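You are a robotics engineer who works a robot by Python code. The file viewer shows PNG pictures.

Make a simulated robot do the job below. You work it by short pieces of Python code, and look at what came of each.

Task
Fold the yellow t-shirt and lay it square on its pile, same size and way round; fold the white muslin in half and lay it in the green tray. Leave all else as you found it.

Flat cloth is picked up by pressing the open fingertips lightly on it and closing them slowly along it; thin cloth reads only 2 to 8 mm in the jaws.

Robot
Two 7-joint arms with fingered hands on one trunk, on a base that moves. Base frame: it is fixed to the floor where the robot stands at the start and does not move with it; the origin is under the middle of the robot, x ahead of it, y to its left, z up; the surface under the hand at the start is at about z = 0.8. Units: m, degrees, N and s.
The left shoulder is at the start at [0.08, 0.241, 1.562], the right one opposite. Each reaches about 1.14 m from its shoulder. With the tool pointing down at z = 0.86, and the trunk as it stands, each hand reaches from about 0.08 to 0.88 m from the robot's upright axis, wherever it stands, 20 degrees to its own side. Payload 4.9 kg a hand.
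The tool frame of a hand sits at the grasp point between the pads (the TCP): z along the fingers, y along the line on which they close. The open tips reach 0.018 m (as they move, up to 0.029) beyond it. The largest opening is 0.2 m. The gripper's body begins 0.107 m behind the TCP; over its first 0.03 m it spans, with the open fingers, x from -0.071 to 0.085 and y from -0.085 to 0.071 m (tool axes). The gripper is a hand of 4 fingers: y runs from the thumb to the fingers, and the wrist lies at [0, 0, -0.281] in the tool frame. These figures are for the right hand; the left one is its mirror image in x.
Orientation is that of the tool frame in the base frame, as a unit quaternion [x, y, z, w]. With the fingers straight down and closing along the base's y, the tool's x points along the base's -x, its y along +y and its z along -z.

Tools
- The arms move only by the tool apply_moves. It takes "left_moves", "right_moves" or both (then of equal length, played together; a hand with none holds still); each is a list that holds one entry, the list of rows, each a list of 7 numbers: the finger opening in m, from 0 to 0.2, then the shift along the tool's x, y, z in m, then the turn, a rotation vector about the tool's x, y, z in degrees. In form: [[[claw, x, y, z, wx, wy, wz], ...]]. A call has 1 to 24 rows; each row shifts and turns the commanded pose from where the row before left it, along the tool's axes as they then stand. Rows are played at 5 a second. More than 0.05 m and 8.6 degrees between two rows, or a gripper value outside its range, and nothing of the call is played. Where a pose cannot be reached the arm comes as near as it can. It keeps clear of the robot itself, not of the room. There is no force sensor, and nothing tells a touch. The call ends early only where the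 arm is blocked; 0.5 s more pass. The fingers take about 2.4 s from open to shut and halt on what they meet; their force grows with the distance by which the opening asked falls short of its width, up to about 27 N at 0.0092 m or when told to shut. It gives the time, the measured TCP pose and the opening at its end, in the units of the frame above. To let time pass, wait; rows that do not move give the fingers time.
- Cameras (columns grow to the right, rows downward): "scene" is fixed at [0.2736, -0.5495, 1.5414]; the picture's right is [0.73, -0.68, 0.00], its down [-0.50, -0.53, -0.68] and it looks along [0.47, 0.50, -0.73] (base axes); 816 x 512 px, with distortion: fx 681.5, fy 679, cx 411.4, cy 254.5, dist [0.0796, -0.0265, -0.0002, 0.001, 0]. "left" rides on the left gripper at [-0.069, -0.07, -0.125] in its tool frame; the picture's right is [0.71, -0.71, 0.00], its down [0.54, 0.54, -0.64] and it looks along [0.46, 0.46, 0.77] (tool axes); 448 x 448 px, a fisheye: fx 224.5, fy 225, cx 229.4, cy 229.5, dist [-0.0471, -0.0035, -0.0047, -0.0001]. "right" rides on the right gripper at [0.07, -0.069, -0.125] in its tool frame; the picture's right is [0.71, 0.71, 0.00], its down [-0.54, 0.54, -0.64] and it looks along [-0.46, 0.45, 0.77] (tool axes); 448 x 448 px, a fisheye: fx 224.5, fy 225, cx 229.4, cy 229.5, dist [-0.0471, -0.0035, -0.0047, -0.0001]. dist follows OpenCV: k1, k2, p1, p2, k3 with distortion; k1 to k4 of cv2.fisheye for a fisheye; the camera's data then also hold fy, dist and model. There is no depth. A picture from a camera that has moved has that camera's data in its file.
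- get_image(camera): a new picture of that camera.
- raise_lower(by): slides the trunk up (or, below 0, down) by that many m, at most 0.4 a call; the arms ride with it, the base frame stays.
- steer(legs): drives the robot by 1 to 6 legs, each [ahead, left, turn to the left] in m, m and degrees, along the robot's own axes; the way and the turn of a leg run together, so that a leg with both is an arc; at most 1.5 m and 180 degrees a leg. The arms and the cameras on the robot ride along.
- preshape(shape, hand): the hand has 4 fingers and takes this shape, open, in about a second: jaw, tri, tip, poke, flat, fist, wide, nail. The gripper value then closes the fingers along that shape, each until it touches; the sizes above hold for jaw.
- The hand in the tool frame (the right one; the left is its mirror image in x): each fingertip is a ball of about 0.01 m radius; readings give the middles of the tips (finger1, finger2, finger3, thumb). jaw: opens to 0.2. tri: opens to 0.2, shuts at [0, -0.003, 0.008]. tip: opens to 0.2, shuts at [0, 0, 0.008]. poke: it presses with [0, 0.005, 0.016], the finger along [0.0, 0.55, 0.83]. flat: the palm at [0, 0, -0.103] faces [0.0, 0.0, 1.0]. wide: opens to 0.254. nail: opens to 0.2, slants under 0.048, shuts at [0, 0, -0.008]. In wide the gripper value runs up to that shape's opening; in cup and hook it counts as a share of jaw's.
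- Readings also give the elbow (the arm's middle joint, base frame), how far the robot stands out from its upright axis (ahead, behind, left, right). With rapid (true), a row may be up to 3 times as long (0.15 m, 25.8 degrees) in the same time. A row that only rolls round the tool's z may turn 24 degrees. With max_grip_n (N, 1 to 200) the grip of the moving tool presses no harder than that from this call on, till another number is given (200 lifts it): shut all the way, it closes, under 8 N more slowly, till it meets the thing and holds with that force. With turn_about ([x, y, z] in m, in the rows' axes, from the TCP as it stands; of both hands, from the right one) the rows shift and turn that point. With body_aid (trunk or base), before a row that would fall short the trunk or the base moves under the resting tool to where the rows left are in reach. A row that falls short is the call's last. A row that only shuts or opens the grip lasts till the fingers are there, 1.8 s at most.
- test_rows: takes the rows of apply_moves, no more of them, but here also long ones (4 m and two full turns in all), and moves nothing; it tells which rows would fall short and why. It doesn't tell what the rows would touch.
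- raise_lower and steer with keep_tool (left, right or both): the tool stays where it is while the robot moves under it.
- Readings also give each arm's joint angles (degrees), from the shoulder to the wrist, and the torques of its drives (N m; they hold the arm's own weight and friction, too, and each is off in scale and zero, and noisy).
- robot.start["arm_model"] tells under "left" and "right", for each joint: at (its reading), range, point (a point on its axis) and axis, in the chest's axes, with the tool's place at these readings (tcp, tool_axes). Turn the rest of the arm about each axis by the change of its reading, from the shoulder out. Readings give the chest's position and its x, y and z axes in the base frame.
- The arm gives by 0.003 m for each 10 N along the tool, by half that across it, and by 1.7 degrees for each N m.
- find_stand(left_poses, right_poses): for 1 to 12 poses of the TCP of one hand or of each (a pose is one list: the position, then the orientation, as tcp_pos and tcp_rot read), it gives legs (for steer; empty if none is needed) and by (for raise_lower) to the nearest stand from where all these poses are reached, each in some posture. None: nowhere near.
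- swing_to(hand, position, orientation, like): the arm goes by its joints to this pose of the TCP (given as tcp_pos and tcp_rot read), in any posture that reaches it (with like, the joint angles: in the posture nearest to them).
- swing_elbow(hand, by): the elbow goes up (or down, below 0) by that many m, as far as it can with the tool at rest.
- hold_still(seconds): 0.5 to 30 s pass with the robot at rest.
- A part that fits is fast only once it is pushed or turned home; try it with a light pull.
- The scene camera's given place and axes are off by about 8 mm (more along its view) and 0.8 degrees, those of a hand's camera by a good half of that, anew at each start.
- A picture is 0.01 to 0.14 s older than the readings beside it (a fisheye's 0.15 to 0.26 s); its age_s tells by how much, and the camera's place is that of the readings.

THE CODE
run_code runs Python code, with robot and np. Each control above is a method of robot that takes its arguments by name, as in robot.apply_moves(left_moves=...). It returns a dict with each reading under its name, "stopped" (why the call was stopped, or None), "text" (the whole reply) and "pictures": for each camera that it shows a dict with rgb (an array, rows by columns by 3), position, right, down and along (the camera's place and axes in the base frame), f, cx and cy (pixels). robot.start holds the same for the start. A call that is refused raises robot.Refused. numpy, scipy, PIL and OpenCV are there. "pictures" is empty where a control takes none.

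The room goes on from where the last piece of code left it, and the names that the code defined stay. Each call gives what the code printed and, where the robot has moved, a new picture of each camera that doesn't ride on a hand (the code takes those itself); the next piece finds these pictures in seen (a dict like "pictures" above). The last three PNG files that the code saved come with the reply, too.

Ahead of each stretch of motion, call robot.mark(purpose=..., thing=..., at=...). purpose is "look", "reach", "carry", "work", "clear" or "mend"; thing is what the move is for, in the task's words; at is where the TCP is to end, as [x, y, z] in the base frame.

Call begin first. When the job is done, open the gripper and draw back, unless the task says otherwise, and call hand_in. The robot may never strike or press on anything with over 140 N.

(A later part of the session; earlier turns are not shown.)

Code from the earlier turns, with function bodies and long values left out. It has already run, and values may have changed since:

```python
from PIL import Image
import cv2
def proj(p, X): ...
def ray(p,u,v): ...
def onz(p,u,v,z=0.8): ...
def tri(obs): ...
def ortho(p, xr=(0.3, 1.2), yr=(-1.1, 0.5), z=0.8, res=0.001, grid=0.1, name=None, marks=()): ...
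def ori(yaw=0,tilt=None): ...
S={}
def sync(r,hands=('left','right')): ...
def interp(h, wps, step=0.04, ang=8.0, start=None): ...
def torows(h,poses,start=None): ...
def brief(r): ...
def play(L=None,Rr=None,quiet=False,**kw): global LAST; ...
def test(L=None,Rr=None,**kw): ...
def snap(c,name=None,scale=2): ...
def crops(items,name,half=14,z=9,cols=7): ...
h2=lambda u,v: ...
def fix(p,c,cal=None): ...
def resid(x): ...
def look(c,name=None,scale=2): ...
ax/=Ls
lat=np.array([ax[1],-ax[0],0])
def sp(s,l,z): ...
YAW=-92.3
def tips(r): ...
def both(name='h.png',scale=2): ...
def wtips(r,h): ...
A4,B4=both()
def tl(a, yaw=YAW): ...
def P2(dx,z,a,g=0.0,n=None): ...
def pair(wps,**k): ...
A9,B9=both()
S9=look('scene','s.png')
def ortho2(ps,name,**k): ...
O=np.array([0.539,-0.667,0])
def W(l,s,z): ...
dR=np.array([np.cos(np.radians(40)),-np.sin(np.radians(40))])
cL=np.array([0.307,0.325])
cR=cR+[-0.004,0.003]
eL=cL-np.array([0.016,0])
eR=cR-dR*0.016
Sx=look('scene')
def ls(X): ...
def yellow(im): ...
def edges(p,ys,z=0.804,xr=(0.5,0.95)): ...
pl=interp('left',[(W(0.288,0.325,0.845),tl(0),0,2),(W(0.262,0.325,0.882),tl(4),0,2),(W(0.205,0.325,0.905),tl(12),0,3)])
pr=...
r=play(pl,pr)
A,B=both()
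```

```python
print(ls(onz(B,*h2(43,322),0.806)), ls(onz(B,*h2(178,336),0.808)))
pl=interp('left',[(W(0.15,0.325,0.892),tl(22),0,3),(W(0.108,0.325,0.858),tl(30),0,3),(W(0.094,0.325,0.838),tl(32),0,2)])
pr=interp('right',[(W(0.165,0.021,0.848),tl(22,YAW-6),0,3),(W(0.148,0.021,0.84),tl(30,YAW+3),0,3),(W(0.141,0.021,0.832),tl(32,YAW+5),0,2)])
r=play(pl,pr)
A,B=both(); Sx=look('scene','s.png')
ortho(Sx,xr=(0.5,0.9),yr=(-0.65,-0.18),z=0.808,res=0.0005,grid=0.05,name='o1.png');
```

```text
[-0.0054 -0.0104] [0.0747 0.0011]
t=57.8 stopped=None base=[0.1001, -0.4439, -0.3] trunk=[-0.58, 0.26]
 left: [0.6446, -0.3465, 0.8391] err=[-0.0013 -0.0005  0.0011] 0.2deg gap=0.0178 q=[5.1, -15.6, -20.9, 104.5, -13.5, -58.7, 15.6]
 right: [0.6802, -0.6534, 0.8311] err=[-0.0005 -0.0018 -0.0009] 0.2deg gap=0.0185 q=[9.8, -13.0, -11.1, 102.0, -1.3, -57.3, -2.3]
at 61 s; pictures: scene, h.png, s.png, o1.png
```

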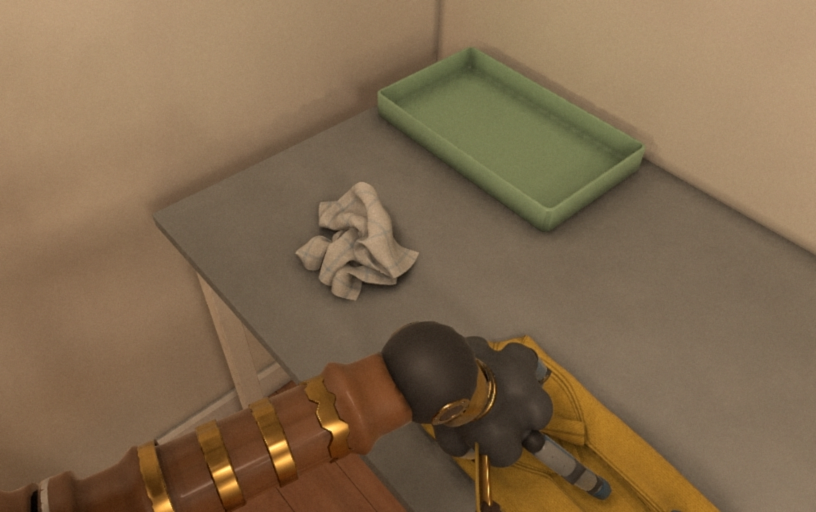

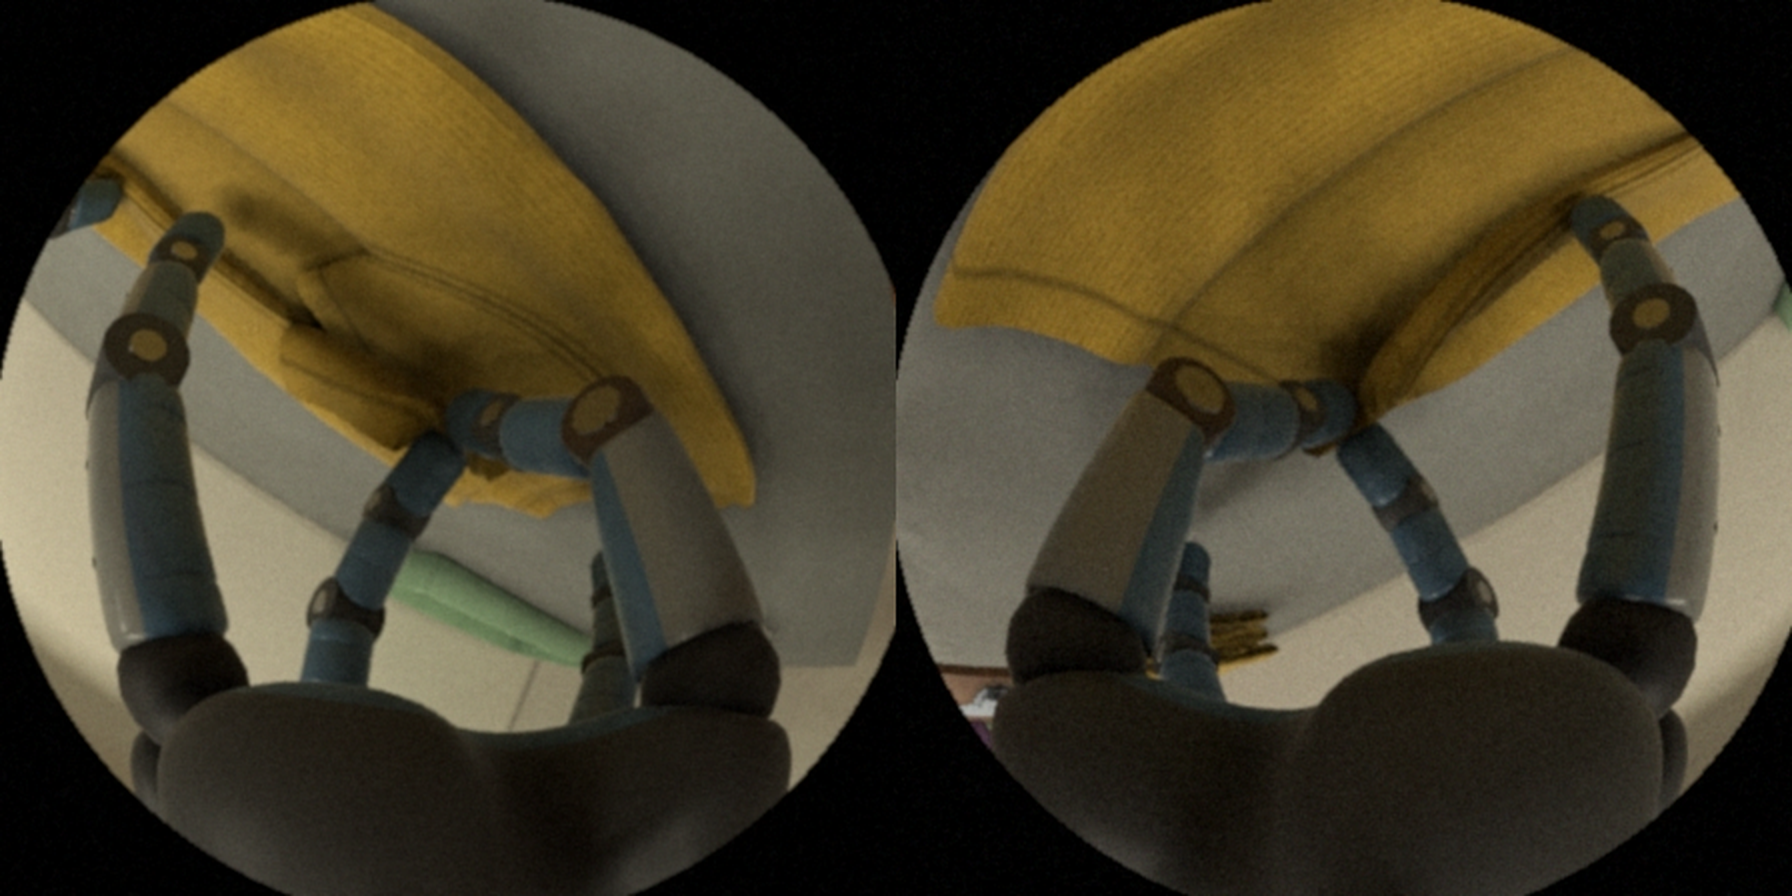

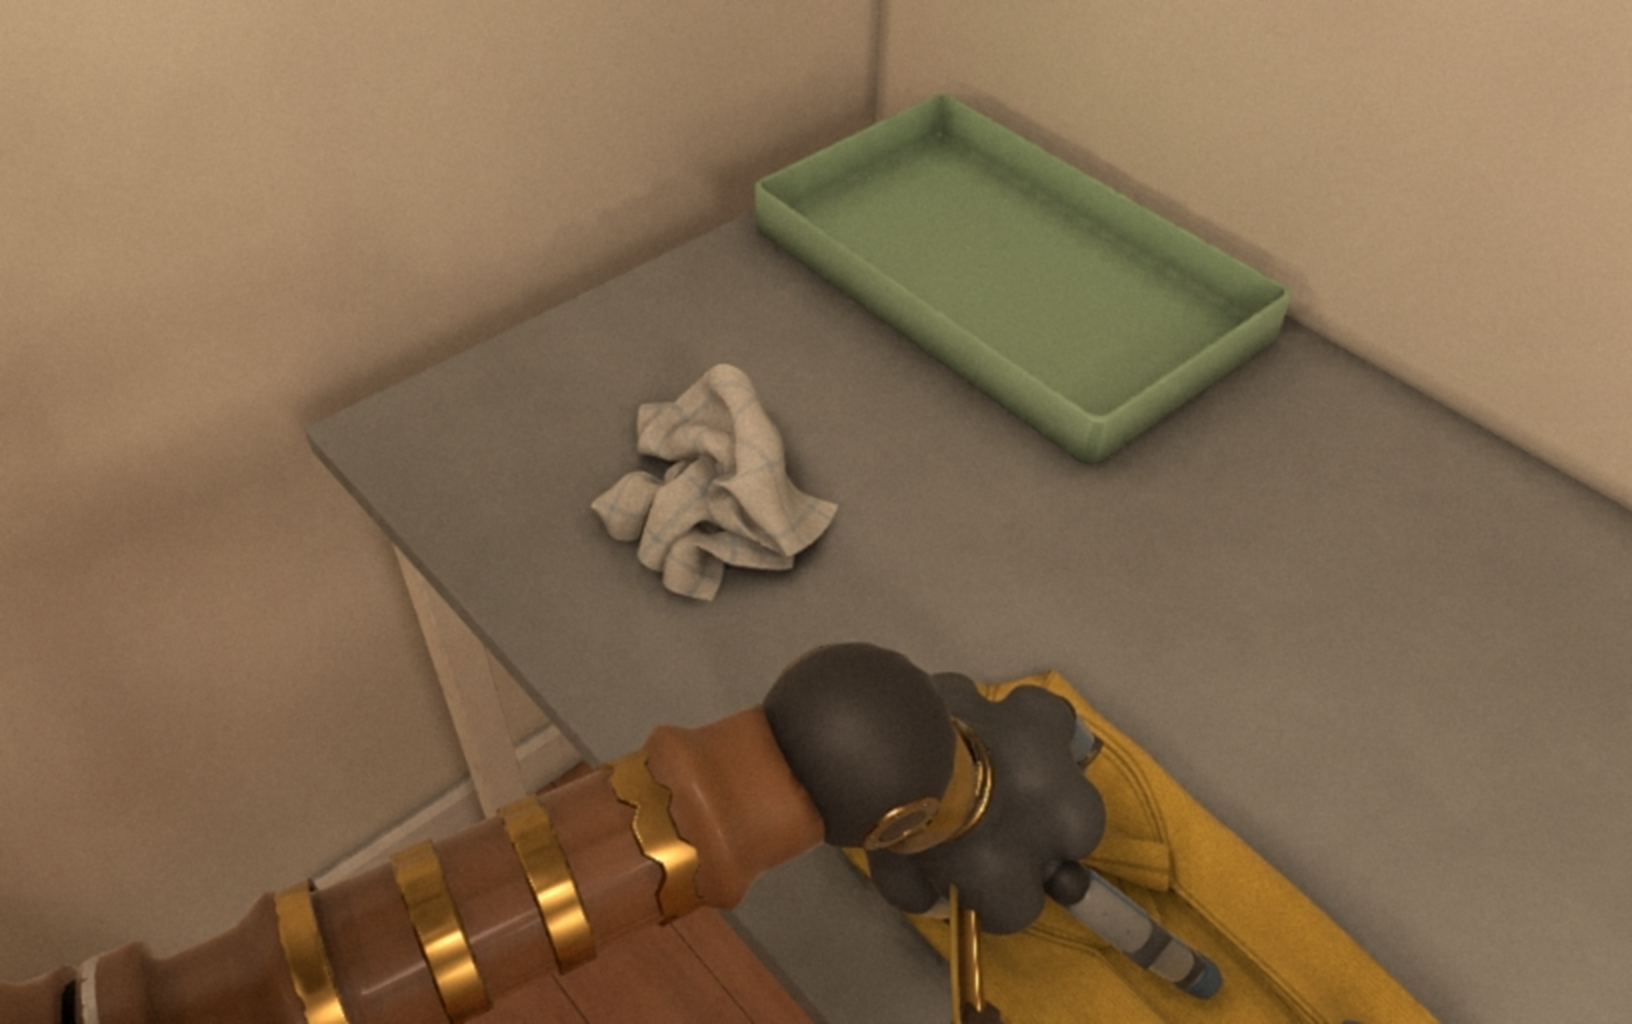

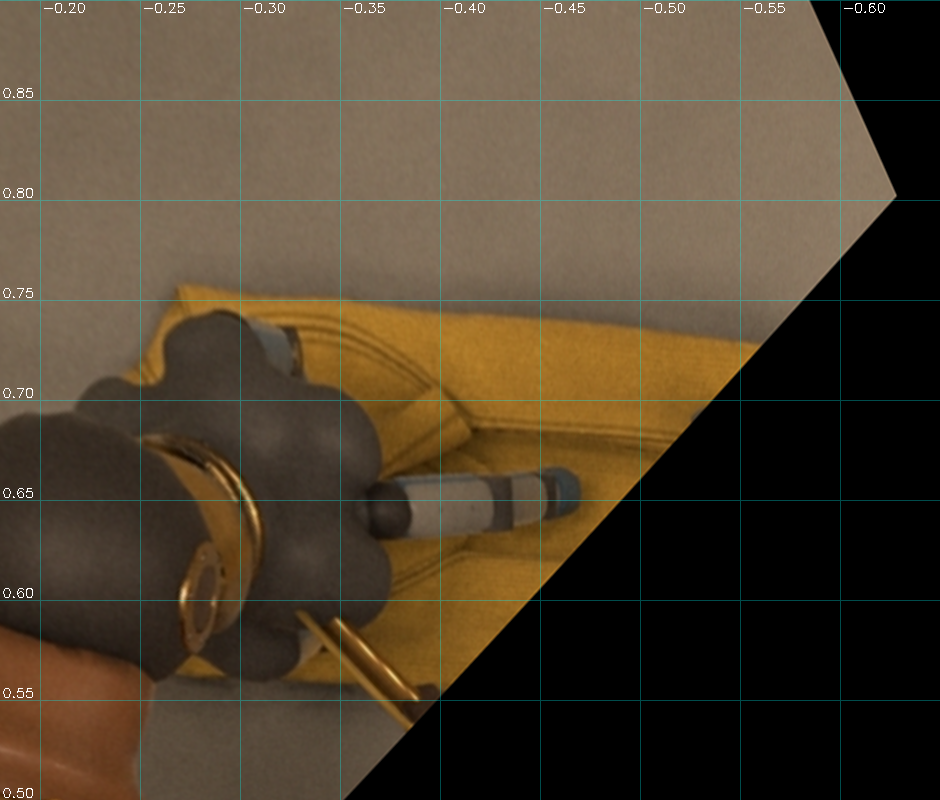

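```python
pl=interp('left',[(W(0.073,0.322,0.834),tl(32),0,3)])
pr=interp('right',[(W(0.133,0.021,0.830),None,0,3)])
r=play(pl,pr,quiet=True)
Sx=look('scene'); print(edges(Sx,[-0.28,-0.3,-0.35,-0.39,-0.45,-0.5,-0.54],z=0.812))
robot.mark(purpose='clear',thing='yellow t-shirt',at=[float(v) for v in W(0.05,0.322,0.95)])
def relpath(h,g=0.028):
    p,R=S[h]['p'],S[h]['R']; y=R.apply([0,1,0]); z=R.apply([0,0,1]); hy=y*[1,1,0]; hy/=np.linalg.norm(hy)
    return [(p+[0,0,0.004]+hy*0.002,None,g,3),(p+[0,0,0.03]-hy*0.018,None,0.04,2)]
pl=interp('left',relpath('left')+[(W(0.05,0.322,0.91),tl(22),0.04,2),(W(0.075,0.33,0.97),tl(8),0.04,3)])
pr=interp('right',relpath('right')+[(W(0.10,0.015,0.91),tl(22),0.04,2),(W(0.10,0.0,0.97),tl(8),0.04,3)])
r=play(pl,pr)
A,B=both(); Sx=look('scene')
ortho2([A,B,Sx],'o1.png',xr=(0.5,0.8),yr=(-0.73,-0.18),z=0.81,res=0.0006,grid=0.05)
```

```text
[(-0.28, np.float64(0.6235), np.float64(0.7425)), (-0.3, np.float64(0.573), np.float64(0.7405)), (-0.35, np.float64(0.546), np.float64(0.7365)), (-0.39, np.float64(0.5545), np.float64(0.733)), (-0.45, np.float64(0.603), np.float64(0.7295)), (-0.5, np.float64(0.6575), np.float64(0.7245)), (-0.54, np.float64(0.7015), np.float64(0.7195))]
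t=68.8 stopped=None base=[0.1002, -0.4439, -0.2] trunk=[-0.58, 0.26]
 left: [0.6258, -0.3407, 0.9706] err=[-0.0013 -0.0004  0.0006] 0.2deg gap=0.0397 q=[6.1, -1.2, -23.9, 116.0, -2.8, -106.8, 14.8]
 right: [0.6386, -0.6726, 0.9689] err=[-0.0003 -0.0016 -0.0011] 0.1deg gap=0.0397 q=[10.6, -1.9, -12.6, 116.6, -1.0, -106.6, 3.6]
at 69 s; pictures: scene, h.png, o1.png
```

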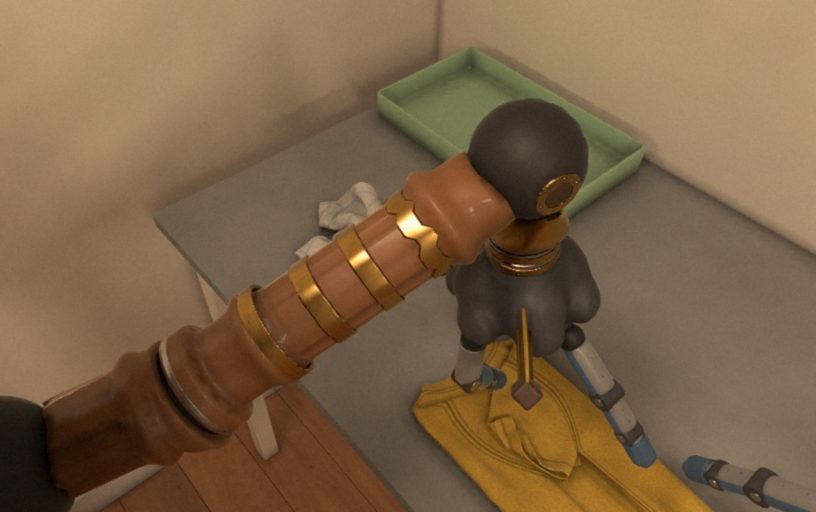

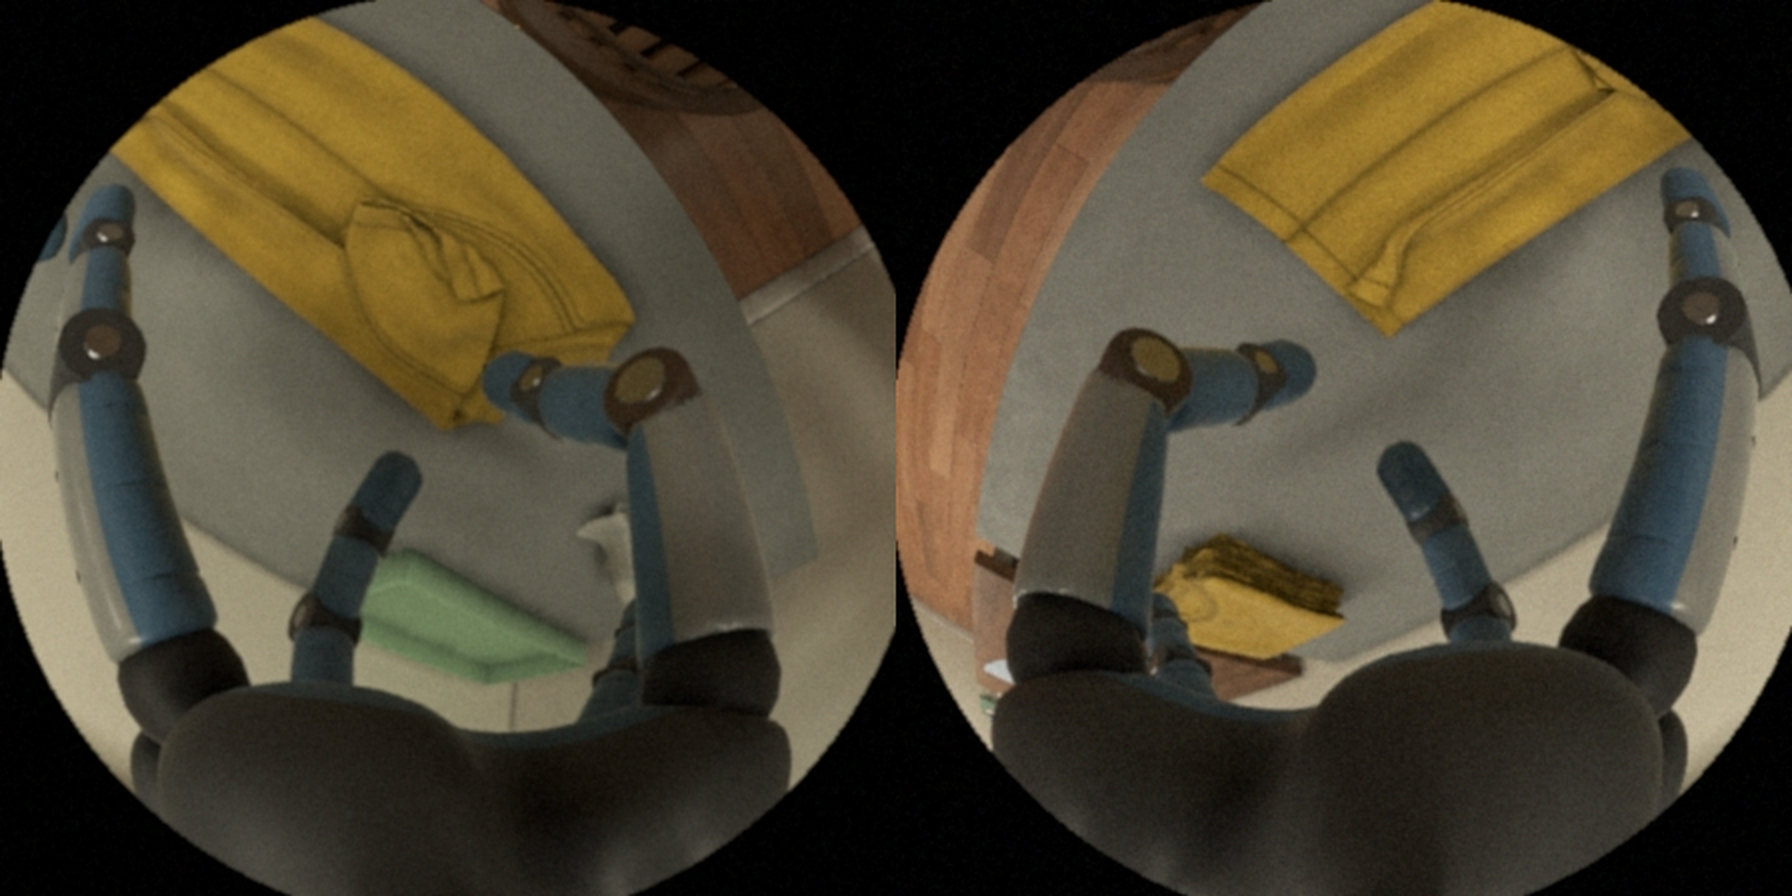

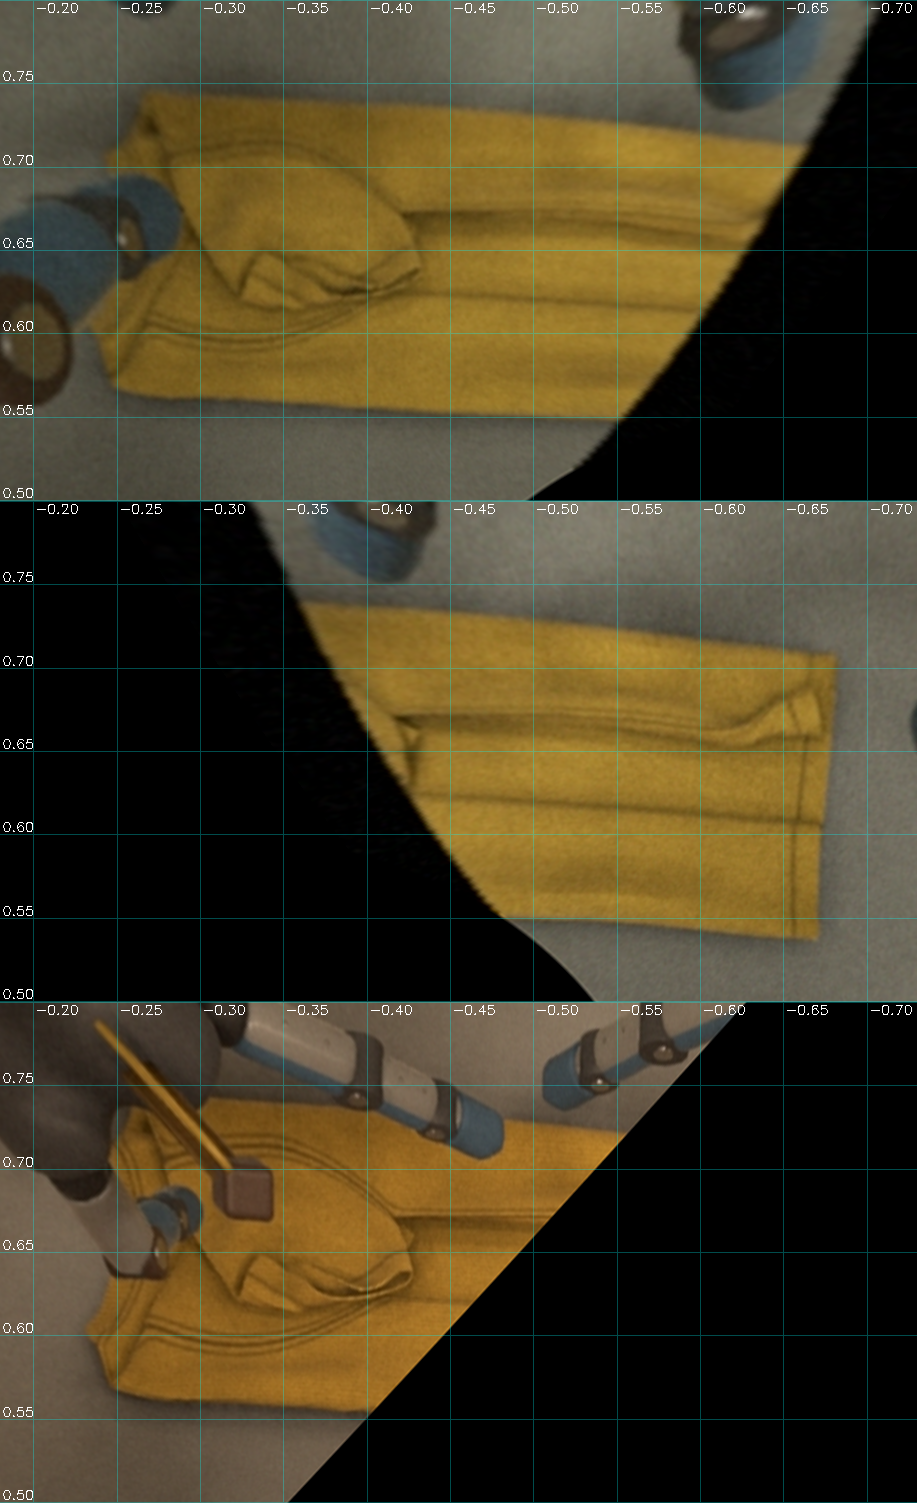

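```python
u=np.array([0.0305,0.402,0]); u/=np.linalg.norm(u); v=np.array([u[1],-u[0],0]); TH=np.degrees(np.arctan2(u[0],u[1])); print(TH)
O2=np.array([0.6225,-0.677,0])+u*0.44    # s=0 at the collar tips
def V(s,z,l=0): return O2+u*s+v*l+[0,0,z]
YL=-180-TH; YR=-TH
robot.mark(purpose='reach',thing='yellow t-shirt',at=[float(x) for x in V(-0.411,0.818)])
pl=interp('left',[(V(-0.405,0.885),tl(0,YL),0.030,12),(V(-0.411,0.852),None,None,2),(V(-0.411,0.833),None,None,1)])
pr=interp('right',[([0.62,-0.92,0.97],tl(0,YR),0.05,12)])
test(pl,pr)
```

```text
4.338755450625231
Traceback (most recent call last):
  File "code27", line 9, in <module>
    test(pl,pr)
    ~~~~^^^^^^^
  File "code3", line 59, in test
    r=robot.test_rows(**args,**kw); print(r['text']); return r
Refused: give rows for one hand, or as many for the one as for the other
at 69 s; pictures: none, as the robot has not moved
```

```python
def test(L=None,Rr=None,**kw):
    P={h:list(v) for h,v in (('left',L),('right',Rr)) if v}; n=max(len(v) for v in P.values())
    r=robot.test_rows(**{h+'_moves':[torows(h,v+[v[-1]]*(n-len(v)))] for h,v in P.items()},**kw)
    ok='every row is in reach' in r['text']; print(r['text'].split('\n')[0] if ok else r['text']); return ok
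if test(pl,pr):
    r=play(pl,pr); tips(r)
    A,B=both()
    ortho2([A,B],'o1.png',xr=(0.5,0.8),yr=(-0.73,-0.18),z=0.806,res=0.0006,grid=0.05,marks=list(wtips(r,'left')))
```

```text
every row is in reach
t=72.3 stopped=None base=[0.1002, -0.4439, -0.3] trunk=[-0.58, 0.26]
 left: [0.6239, -0.6491, 0.8335] err=[-0.0008 -0.001   0.0005] 0.2deg gap=0.0298 q=[-19.0, 27.6, -43.0, 65.6, 18.2, -86.6, -36.4]
 right: [0.6193, -0.922, 0.9692] err=[-0.0007 -0.002  -0.0008] 0.3deg gap=0.0496 q=[27.5, 8.1, 0.3, 105.6, 0.0, -113.7, -113.9]
left tips [[-0.1463, -0.0001, -0.0131], [-0.0002, 0.0252, 0.0082], [0.1462, -0.0008, -0.0132], [0.0, -0.0244, 0.0082]] tau [0.78, 17.34, 5.8, 9.6, -0.18, 0.01, -0.26]
right tips [[0.1459, -0.0005, -0.0134], [-0.0008, 0.0342, 0.0079], [-0.1462, 0.0002, -0.0121], [-0.0006, -0.0352, 0.007]] tau [-1.19, 18.44, -0.79, 11.87, 0.03, -0.09, 0.0]
at 72 s; pictures: scene, h.png, o1.png
```

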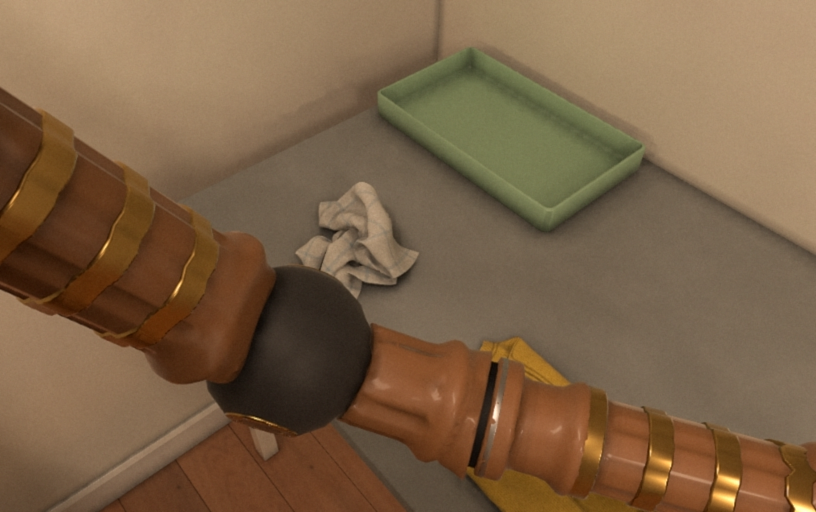

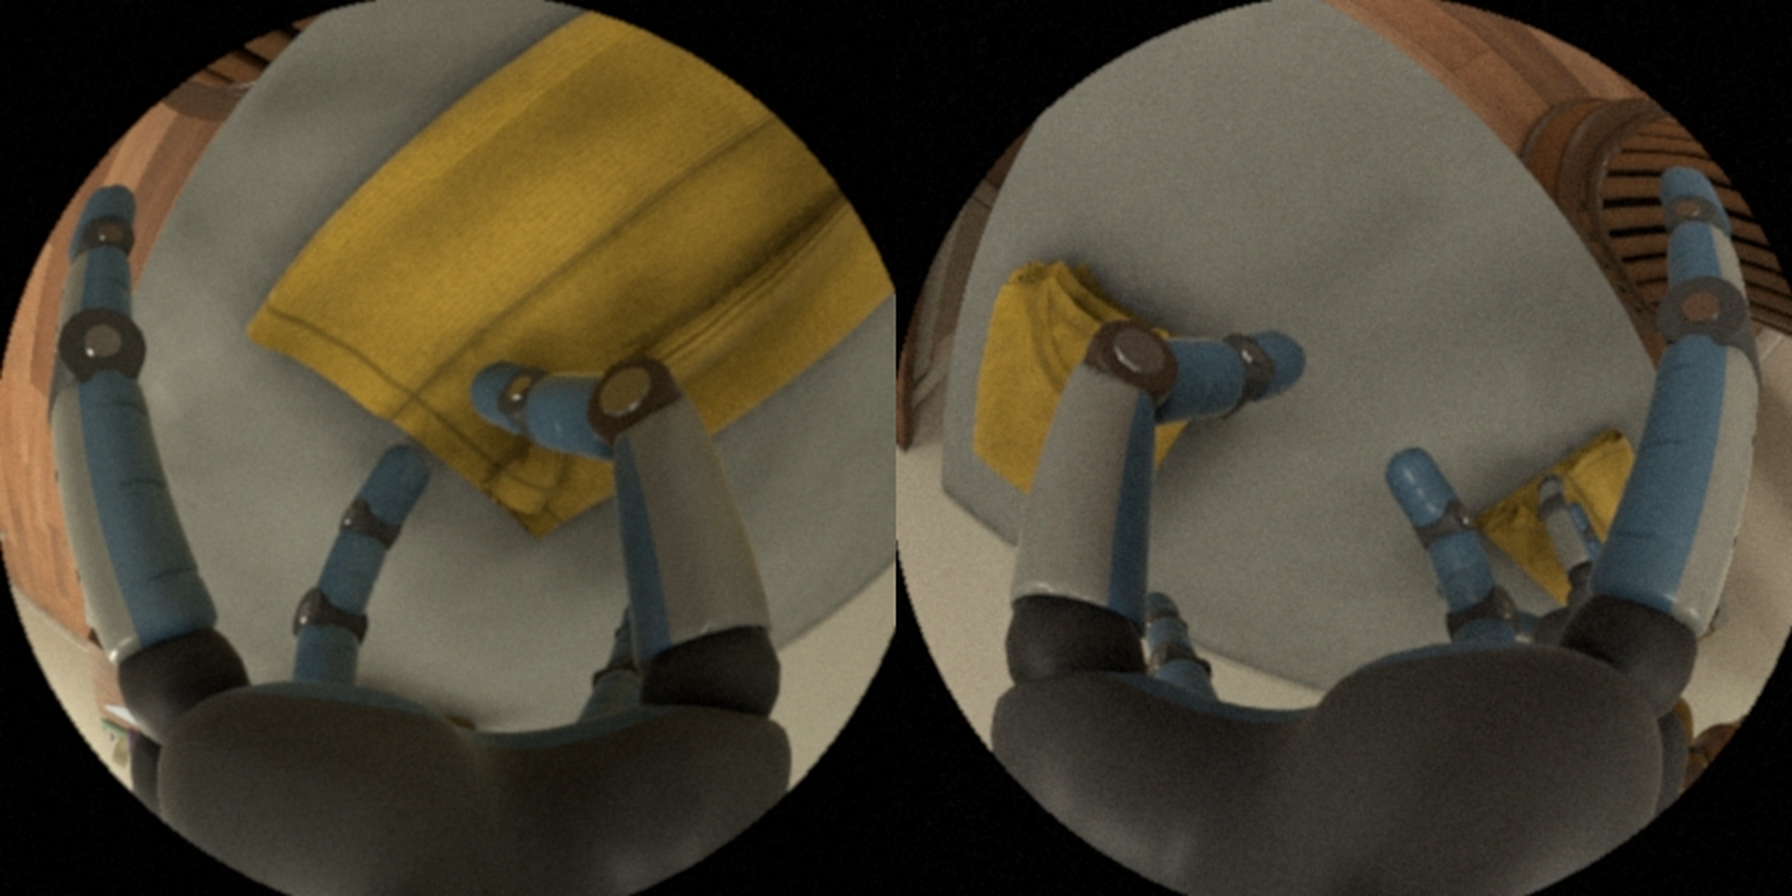

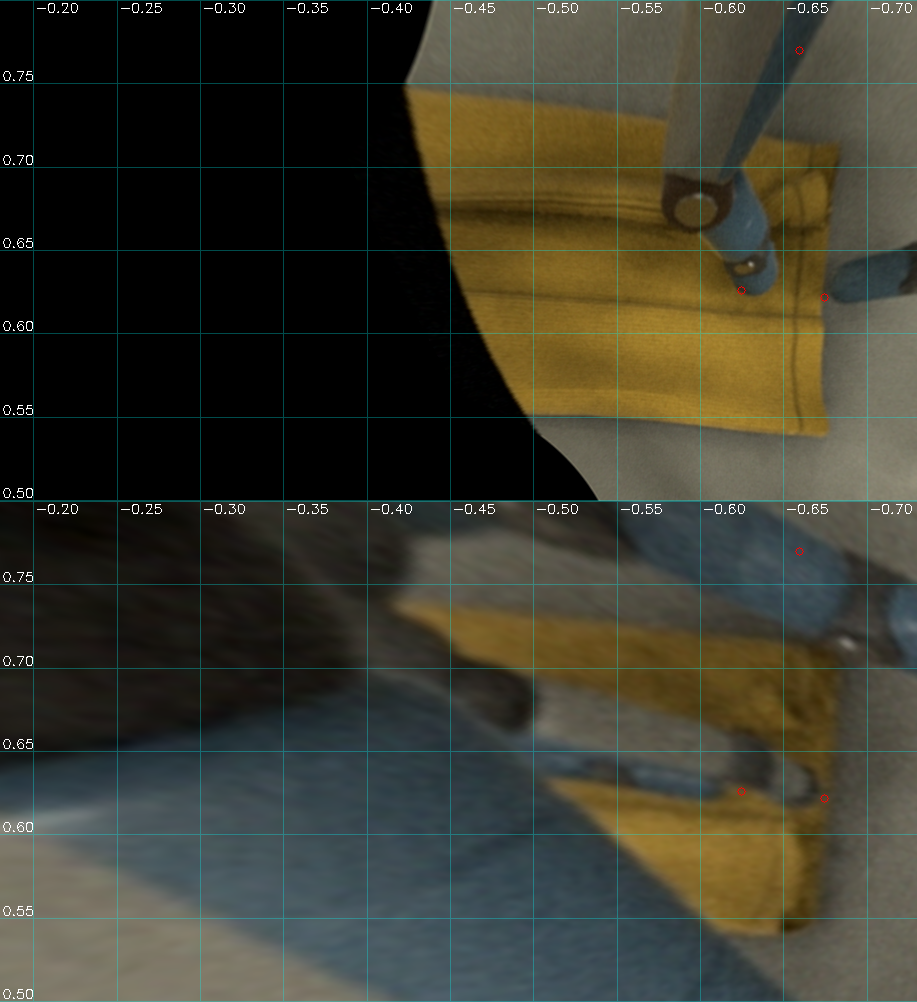

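```python
pl=interp('left',[(V(-0.407,0.8178,0.003),None,None,2),(None,None,None,1),(V(-0.395,0.8175,0.003),None,0.0,8),(None,None,0.0,1)])
r=play(pl); tips(r)
A=look('left','l.png')
```

```text
t=75.2 stopped=None base=[0.1001, -0.4438, -0.2] trunk=[-0.58, 0.26]
 left: [0.6283, -0.6332, 0.8182] err=[-0.0006 -0.0008  0.0007] 0.2deg gap=0.0143 q=[-17.5, 26.5, -43.0, 64.9, 17.6, -85.1, -38.1]
 right: [0.6195, -0.9221, 0.969] err=[-0.0005 -0.0021 -0.001 ] 0.3deg gap=0.0496 q=[27.5, 8.1, 0.3, 105.5, 0.0, -113.7, -113.9]
left tips [[-0.1161, -0.0008, 0.0061], [0.0003, 0.0031, -0.0003], [0.1166, -0.0002, 0.0057], [-0.0005, -0.0094, 0.0036]] tau [-0.58, 16.83, 5.27, 9.28, -0.05, -0.11, -0.21]
right tips [[0.1459, -0.0005, -0.0134], [-0.0008, 0.0342, 0.0079], [-0.1462, 0.0002, -0.0121], [-0.0006, -0.0352, 0.007]] tau [-0.89, 19.05, -0.76, 11.83, 0.01, -0.08, -0.05]
at 75 s; pictures: scene, l.png
```

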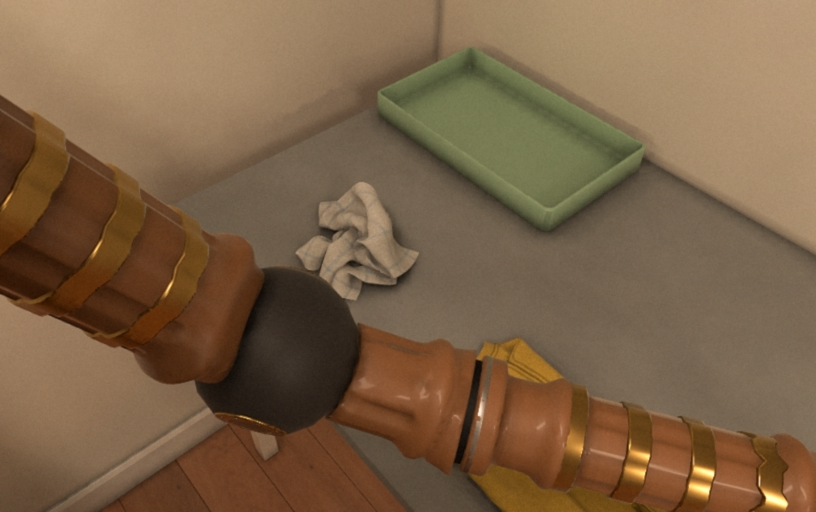

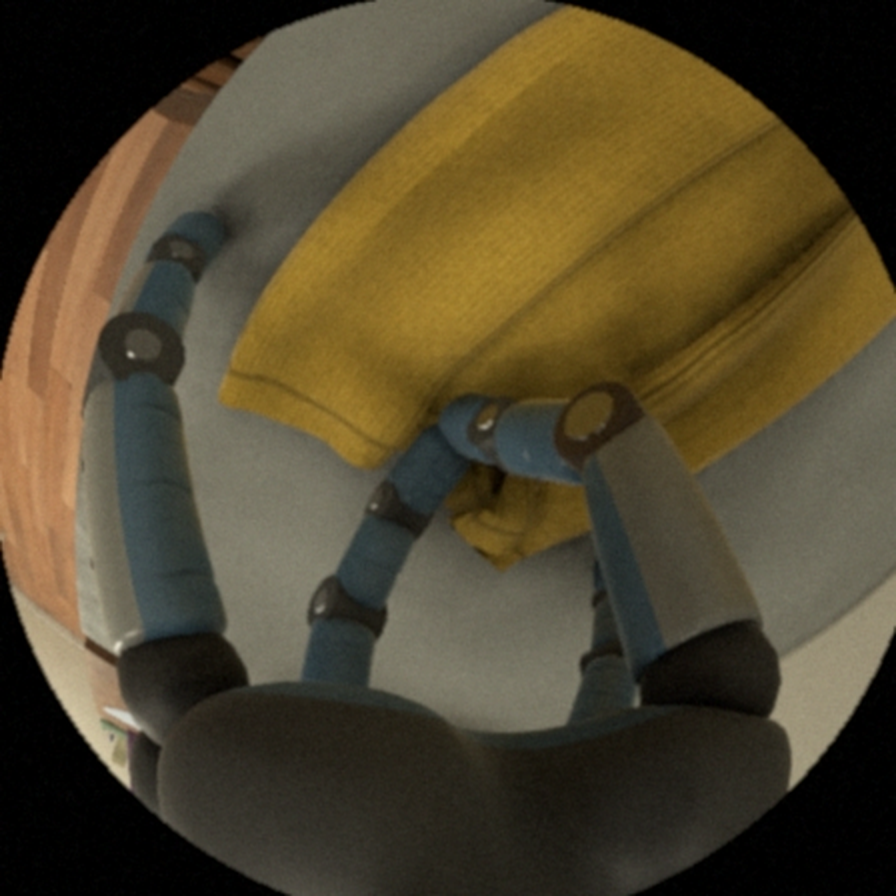

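```python
robot.mark(purpose='work',thing='yellow t-shirt',at=[float(x) for x in V(-0.064,0.848)])
r=play(interp('left',[(V(-0.392,0.85,0.003),None,0,3)])); tips(r)
A,B=both()
```

```text
t=76.3 stopped=None base=[0.1001, -0.4439, -0.3] trunk=[-0.58, 0.26]
 left: [0.6285, -0.6299, 0.8506] err=[-0.0006 -0.0005  0.0006] 0.2deg gap=0.0017 q=[-15.8, 25.7, -42.9, 70.7, 16.9, -90.0, -38.1]
 right: [0.6195, -0.9221, 0.969] err=[-0.0005 -0.0021 -0.001 ] 0.3deg gap=0.0496 q=[27.5, 8.1, 0.3, 105.5, 0.0, -113.7, -113.9]
left tips [[-0.1444, -0.0002, -0.0119], [0.0003, 0.0122, 0.0074], [0.1453, 0.0, -0.0131], [-0.0004, -0.0097, 0.0076]] tau [-0.15, 17.07, 5.62, 9.94, 0.01, -0.11, -0.22]
right tips [[0.1459, -0.0005, -0.0134], [-0.0008, 0.0342, 0.0079], [-0.1462, 0.0002, -0.0121], [-0.0006, -0.0352, 0.007]] tau [-0.87, 18.84, -0.68, 11.93, 0.0, -0.03, -0.02]
at 76 s; pictures: scene, h.png
```

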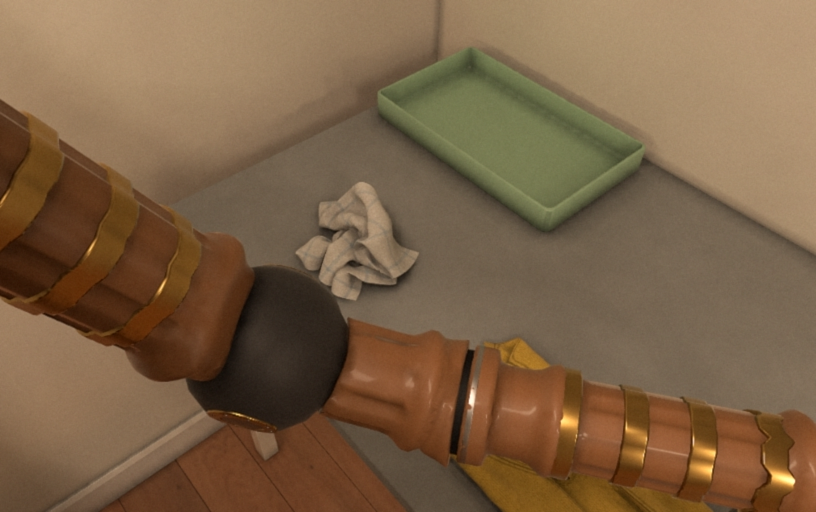

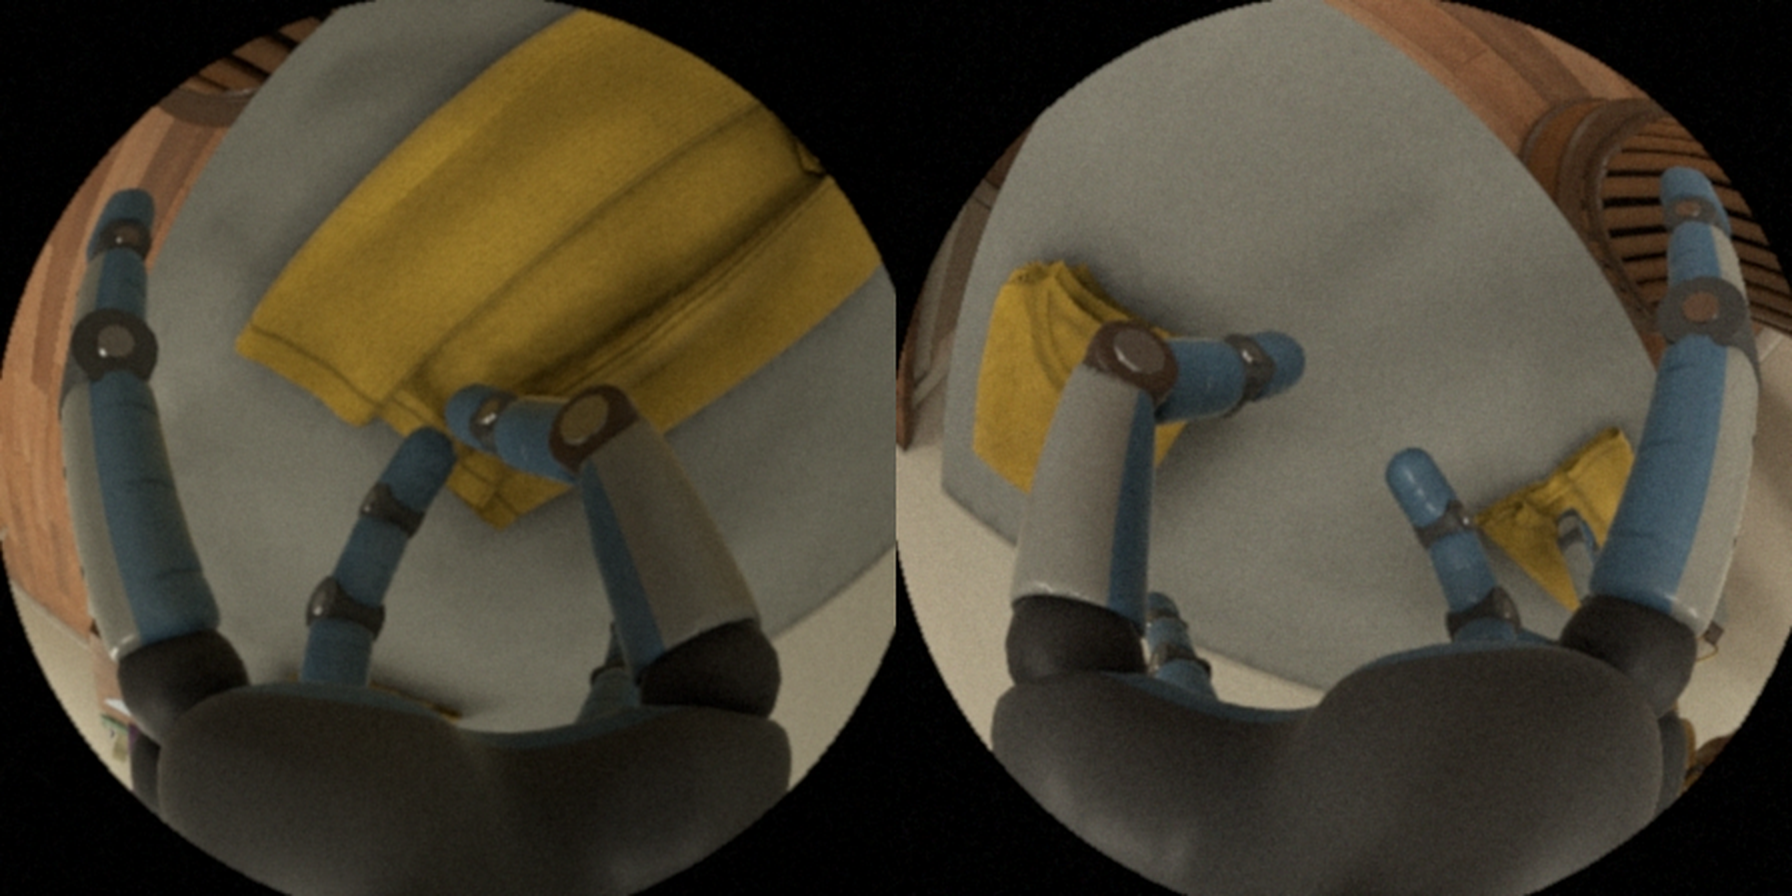

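```python
ortho(A,xr=(0.5,0.78),yr=(-0.73,-0.40),z=0.805,res=0.0003,grid=0.05,name='o1.png',marks=list(wtips(r,'left')));
```

```text
at 76 s; pictures: o1.png
```

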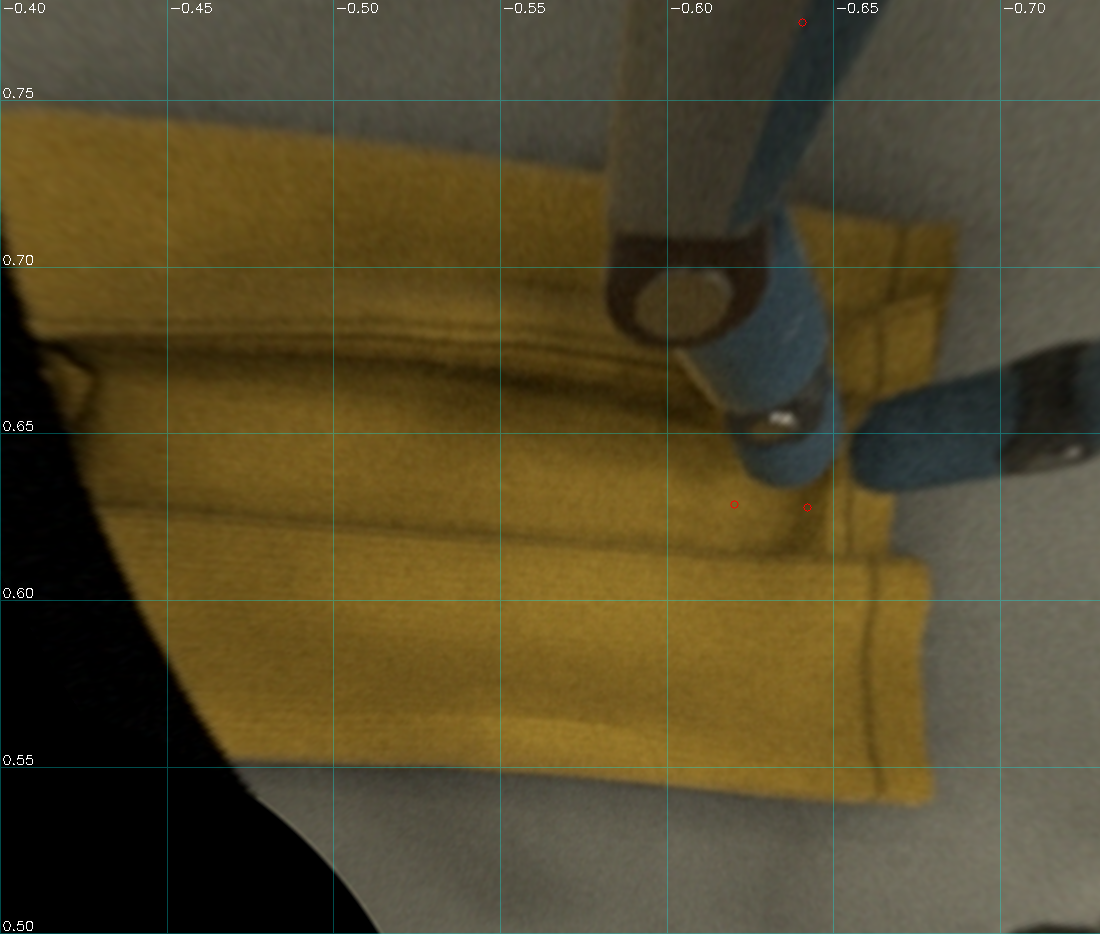

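```python
robot.mark(purpose='mend',thing='yellow t-shirt',at=[float(x) for x in V(-0.392,0.818)])
pl=interp('left',[(V(-0.392,0.84,0.006),None,0.041,3),(V(-0.392,0.8172,0.006),None,None,3),(None,None,None,1),(V(-0.378,0.817,0.006),None,0.0,10),(None,None,0.0,1)])
r=play(pl); tips(r)
A=look('left','l.png')
```

```text
t=80.4 stopped=None base=[0.1002, -0.4439, -0.3] trunk=[-0.58, 0.26]
 left: [0.6326, -0.6168, 0.8196] err=[-0.0006 -0.0012  0.0026] 0.2deg gap=0.0082 q=[-15.3, 25.1, -42.7, 67.0, 16.5, -86.0, -39.8]
 right: [0.6195, -0.9221, 0.969] err=[-0.0005 -0.0021 -0.001 ] 0.3deg gap=0.0496 q=[27.5, 8.1, 0.3, 105.5, 0.0, -113.7, -113.9]
left tips [[-0.1236, 0.0002, 0.0029], [-0.0008, 0.0098, 0.005], [0.125, -0.0001, 0.0024], [-0.0003, -0.0096, 0.0062]] tau [0.07, 15.06, 4.52, 8.17, -0.1, -0.45, -0.22]
right tips [[0.1459, -0.0005, -0.0134], [-0.0008, 0.0342, 0.0079], [-0.1462, 0.0002, -0.0121], [-0.0006, -0.0352, 0.007]] tau [-1.09, 18.46, -0.89, 11.76, 0.01, -0.06, -0.03]
at 80 s; pictures: scene, l.png
```

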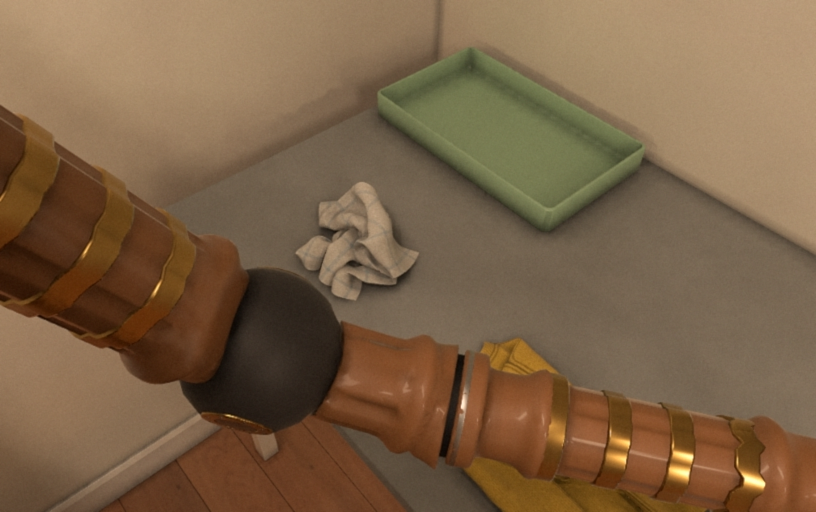

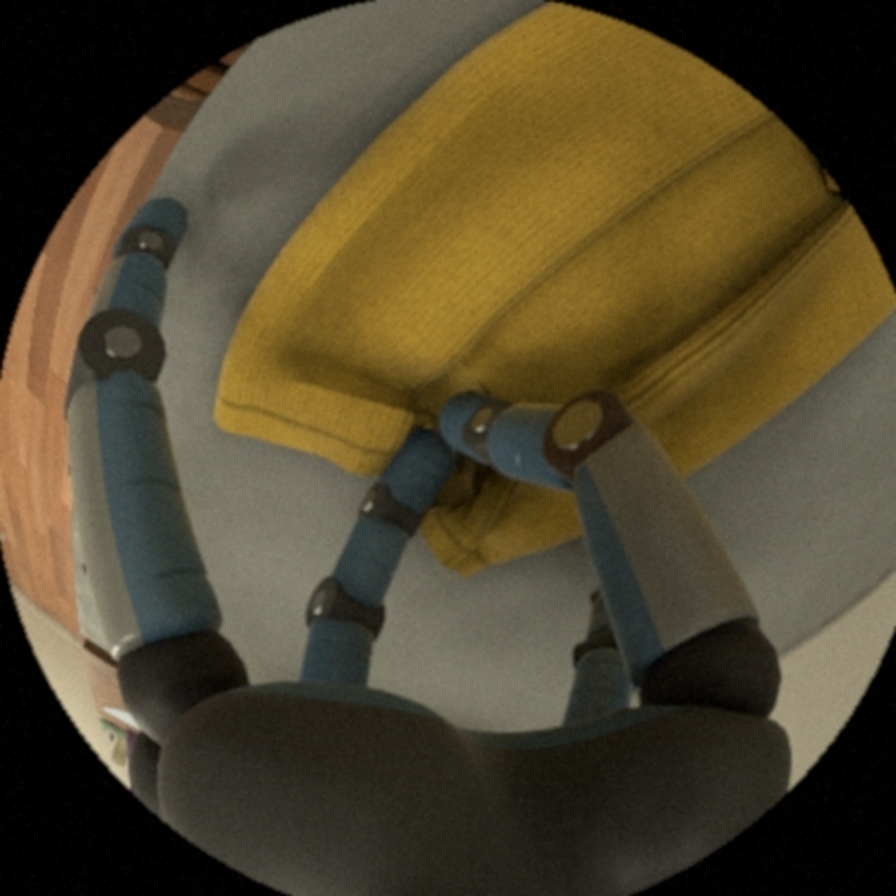

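```python
def zoom(p,u,v,half=60,z=7,gain=1.5):
    M=np.array([[z,0,-(u-half)*z],[0,z,-(v-half)*z]],float)
    t=cv2.warpAffine(p['rgb'],M,(2*half*z,2*half*z),flags=cv2.INTER_CUBIC)
    return np.clip(255*(t/255.)**0.8*gain*0.85,0,255).astype(np.uint8)
rr=robot.get_image(camera='left'); print(rr['text'])
A=look('left');B=look('right')
uv=proj(B,S['left']['p'])
Image.fromarray(np.hstack([zoom(A,225,222),zoom(B,*uv),])).save('c.png')
Image.fromarray(np.hstack([zoom(A4,225,222),zoom(B4,229,212),])).save('c2.png')
```

```text
taken
at 80 s; pictures: c.png, c2.png
```

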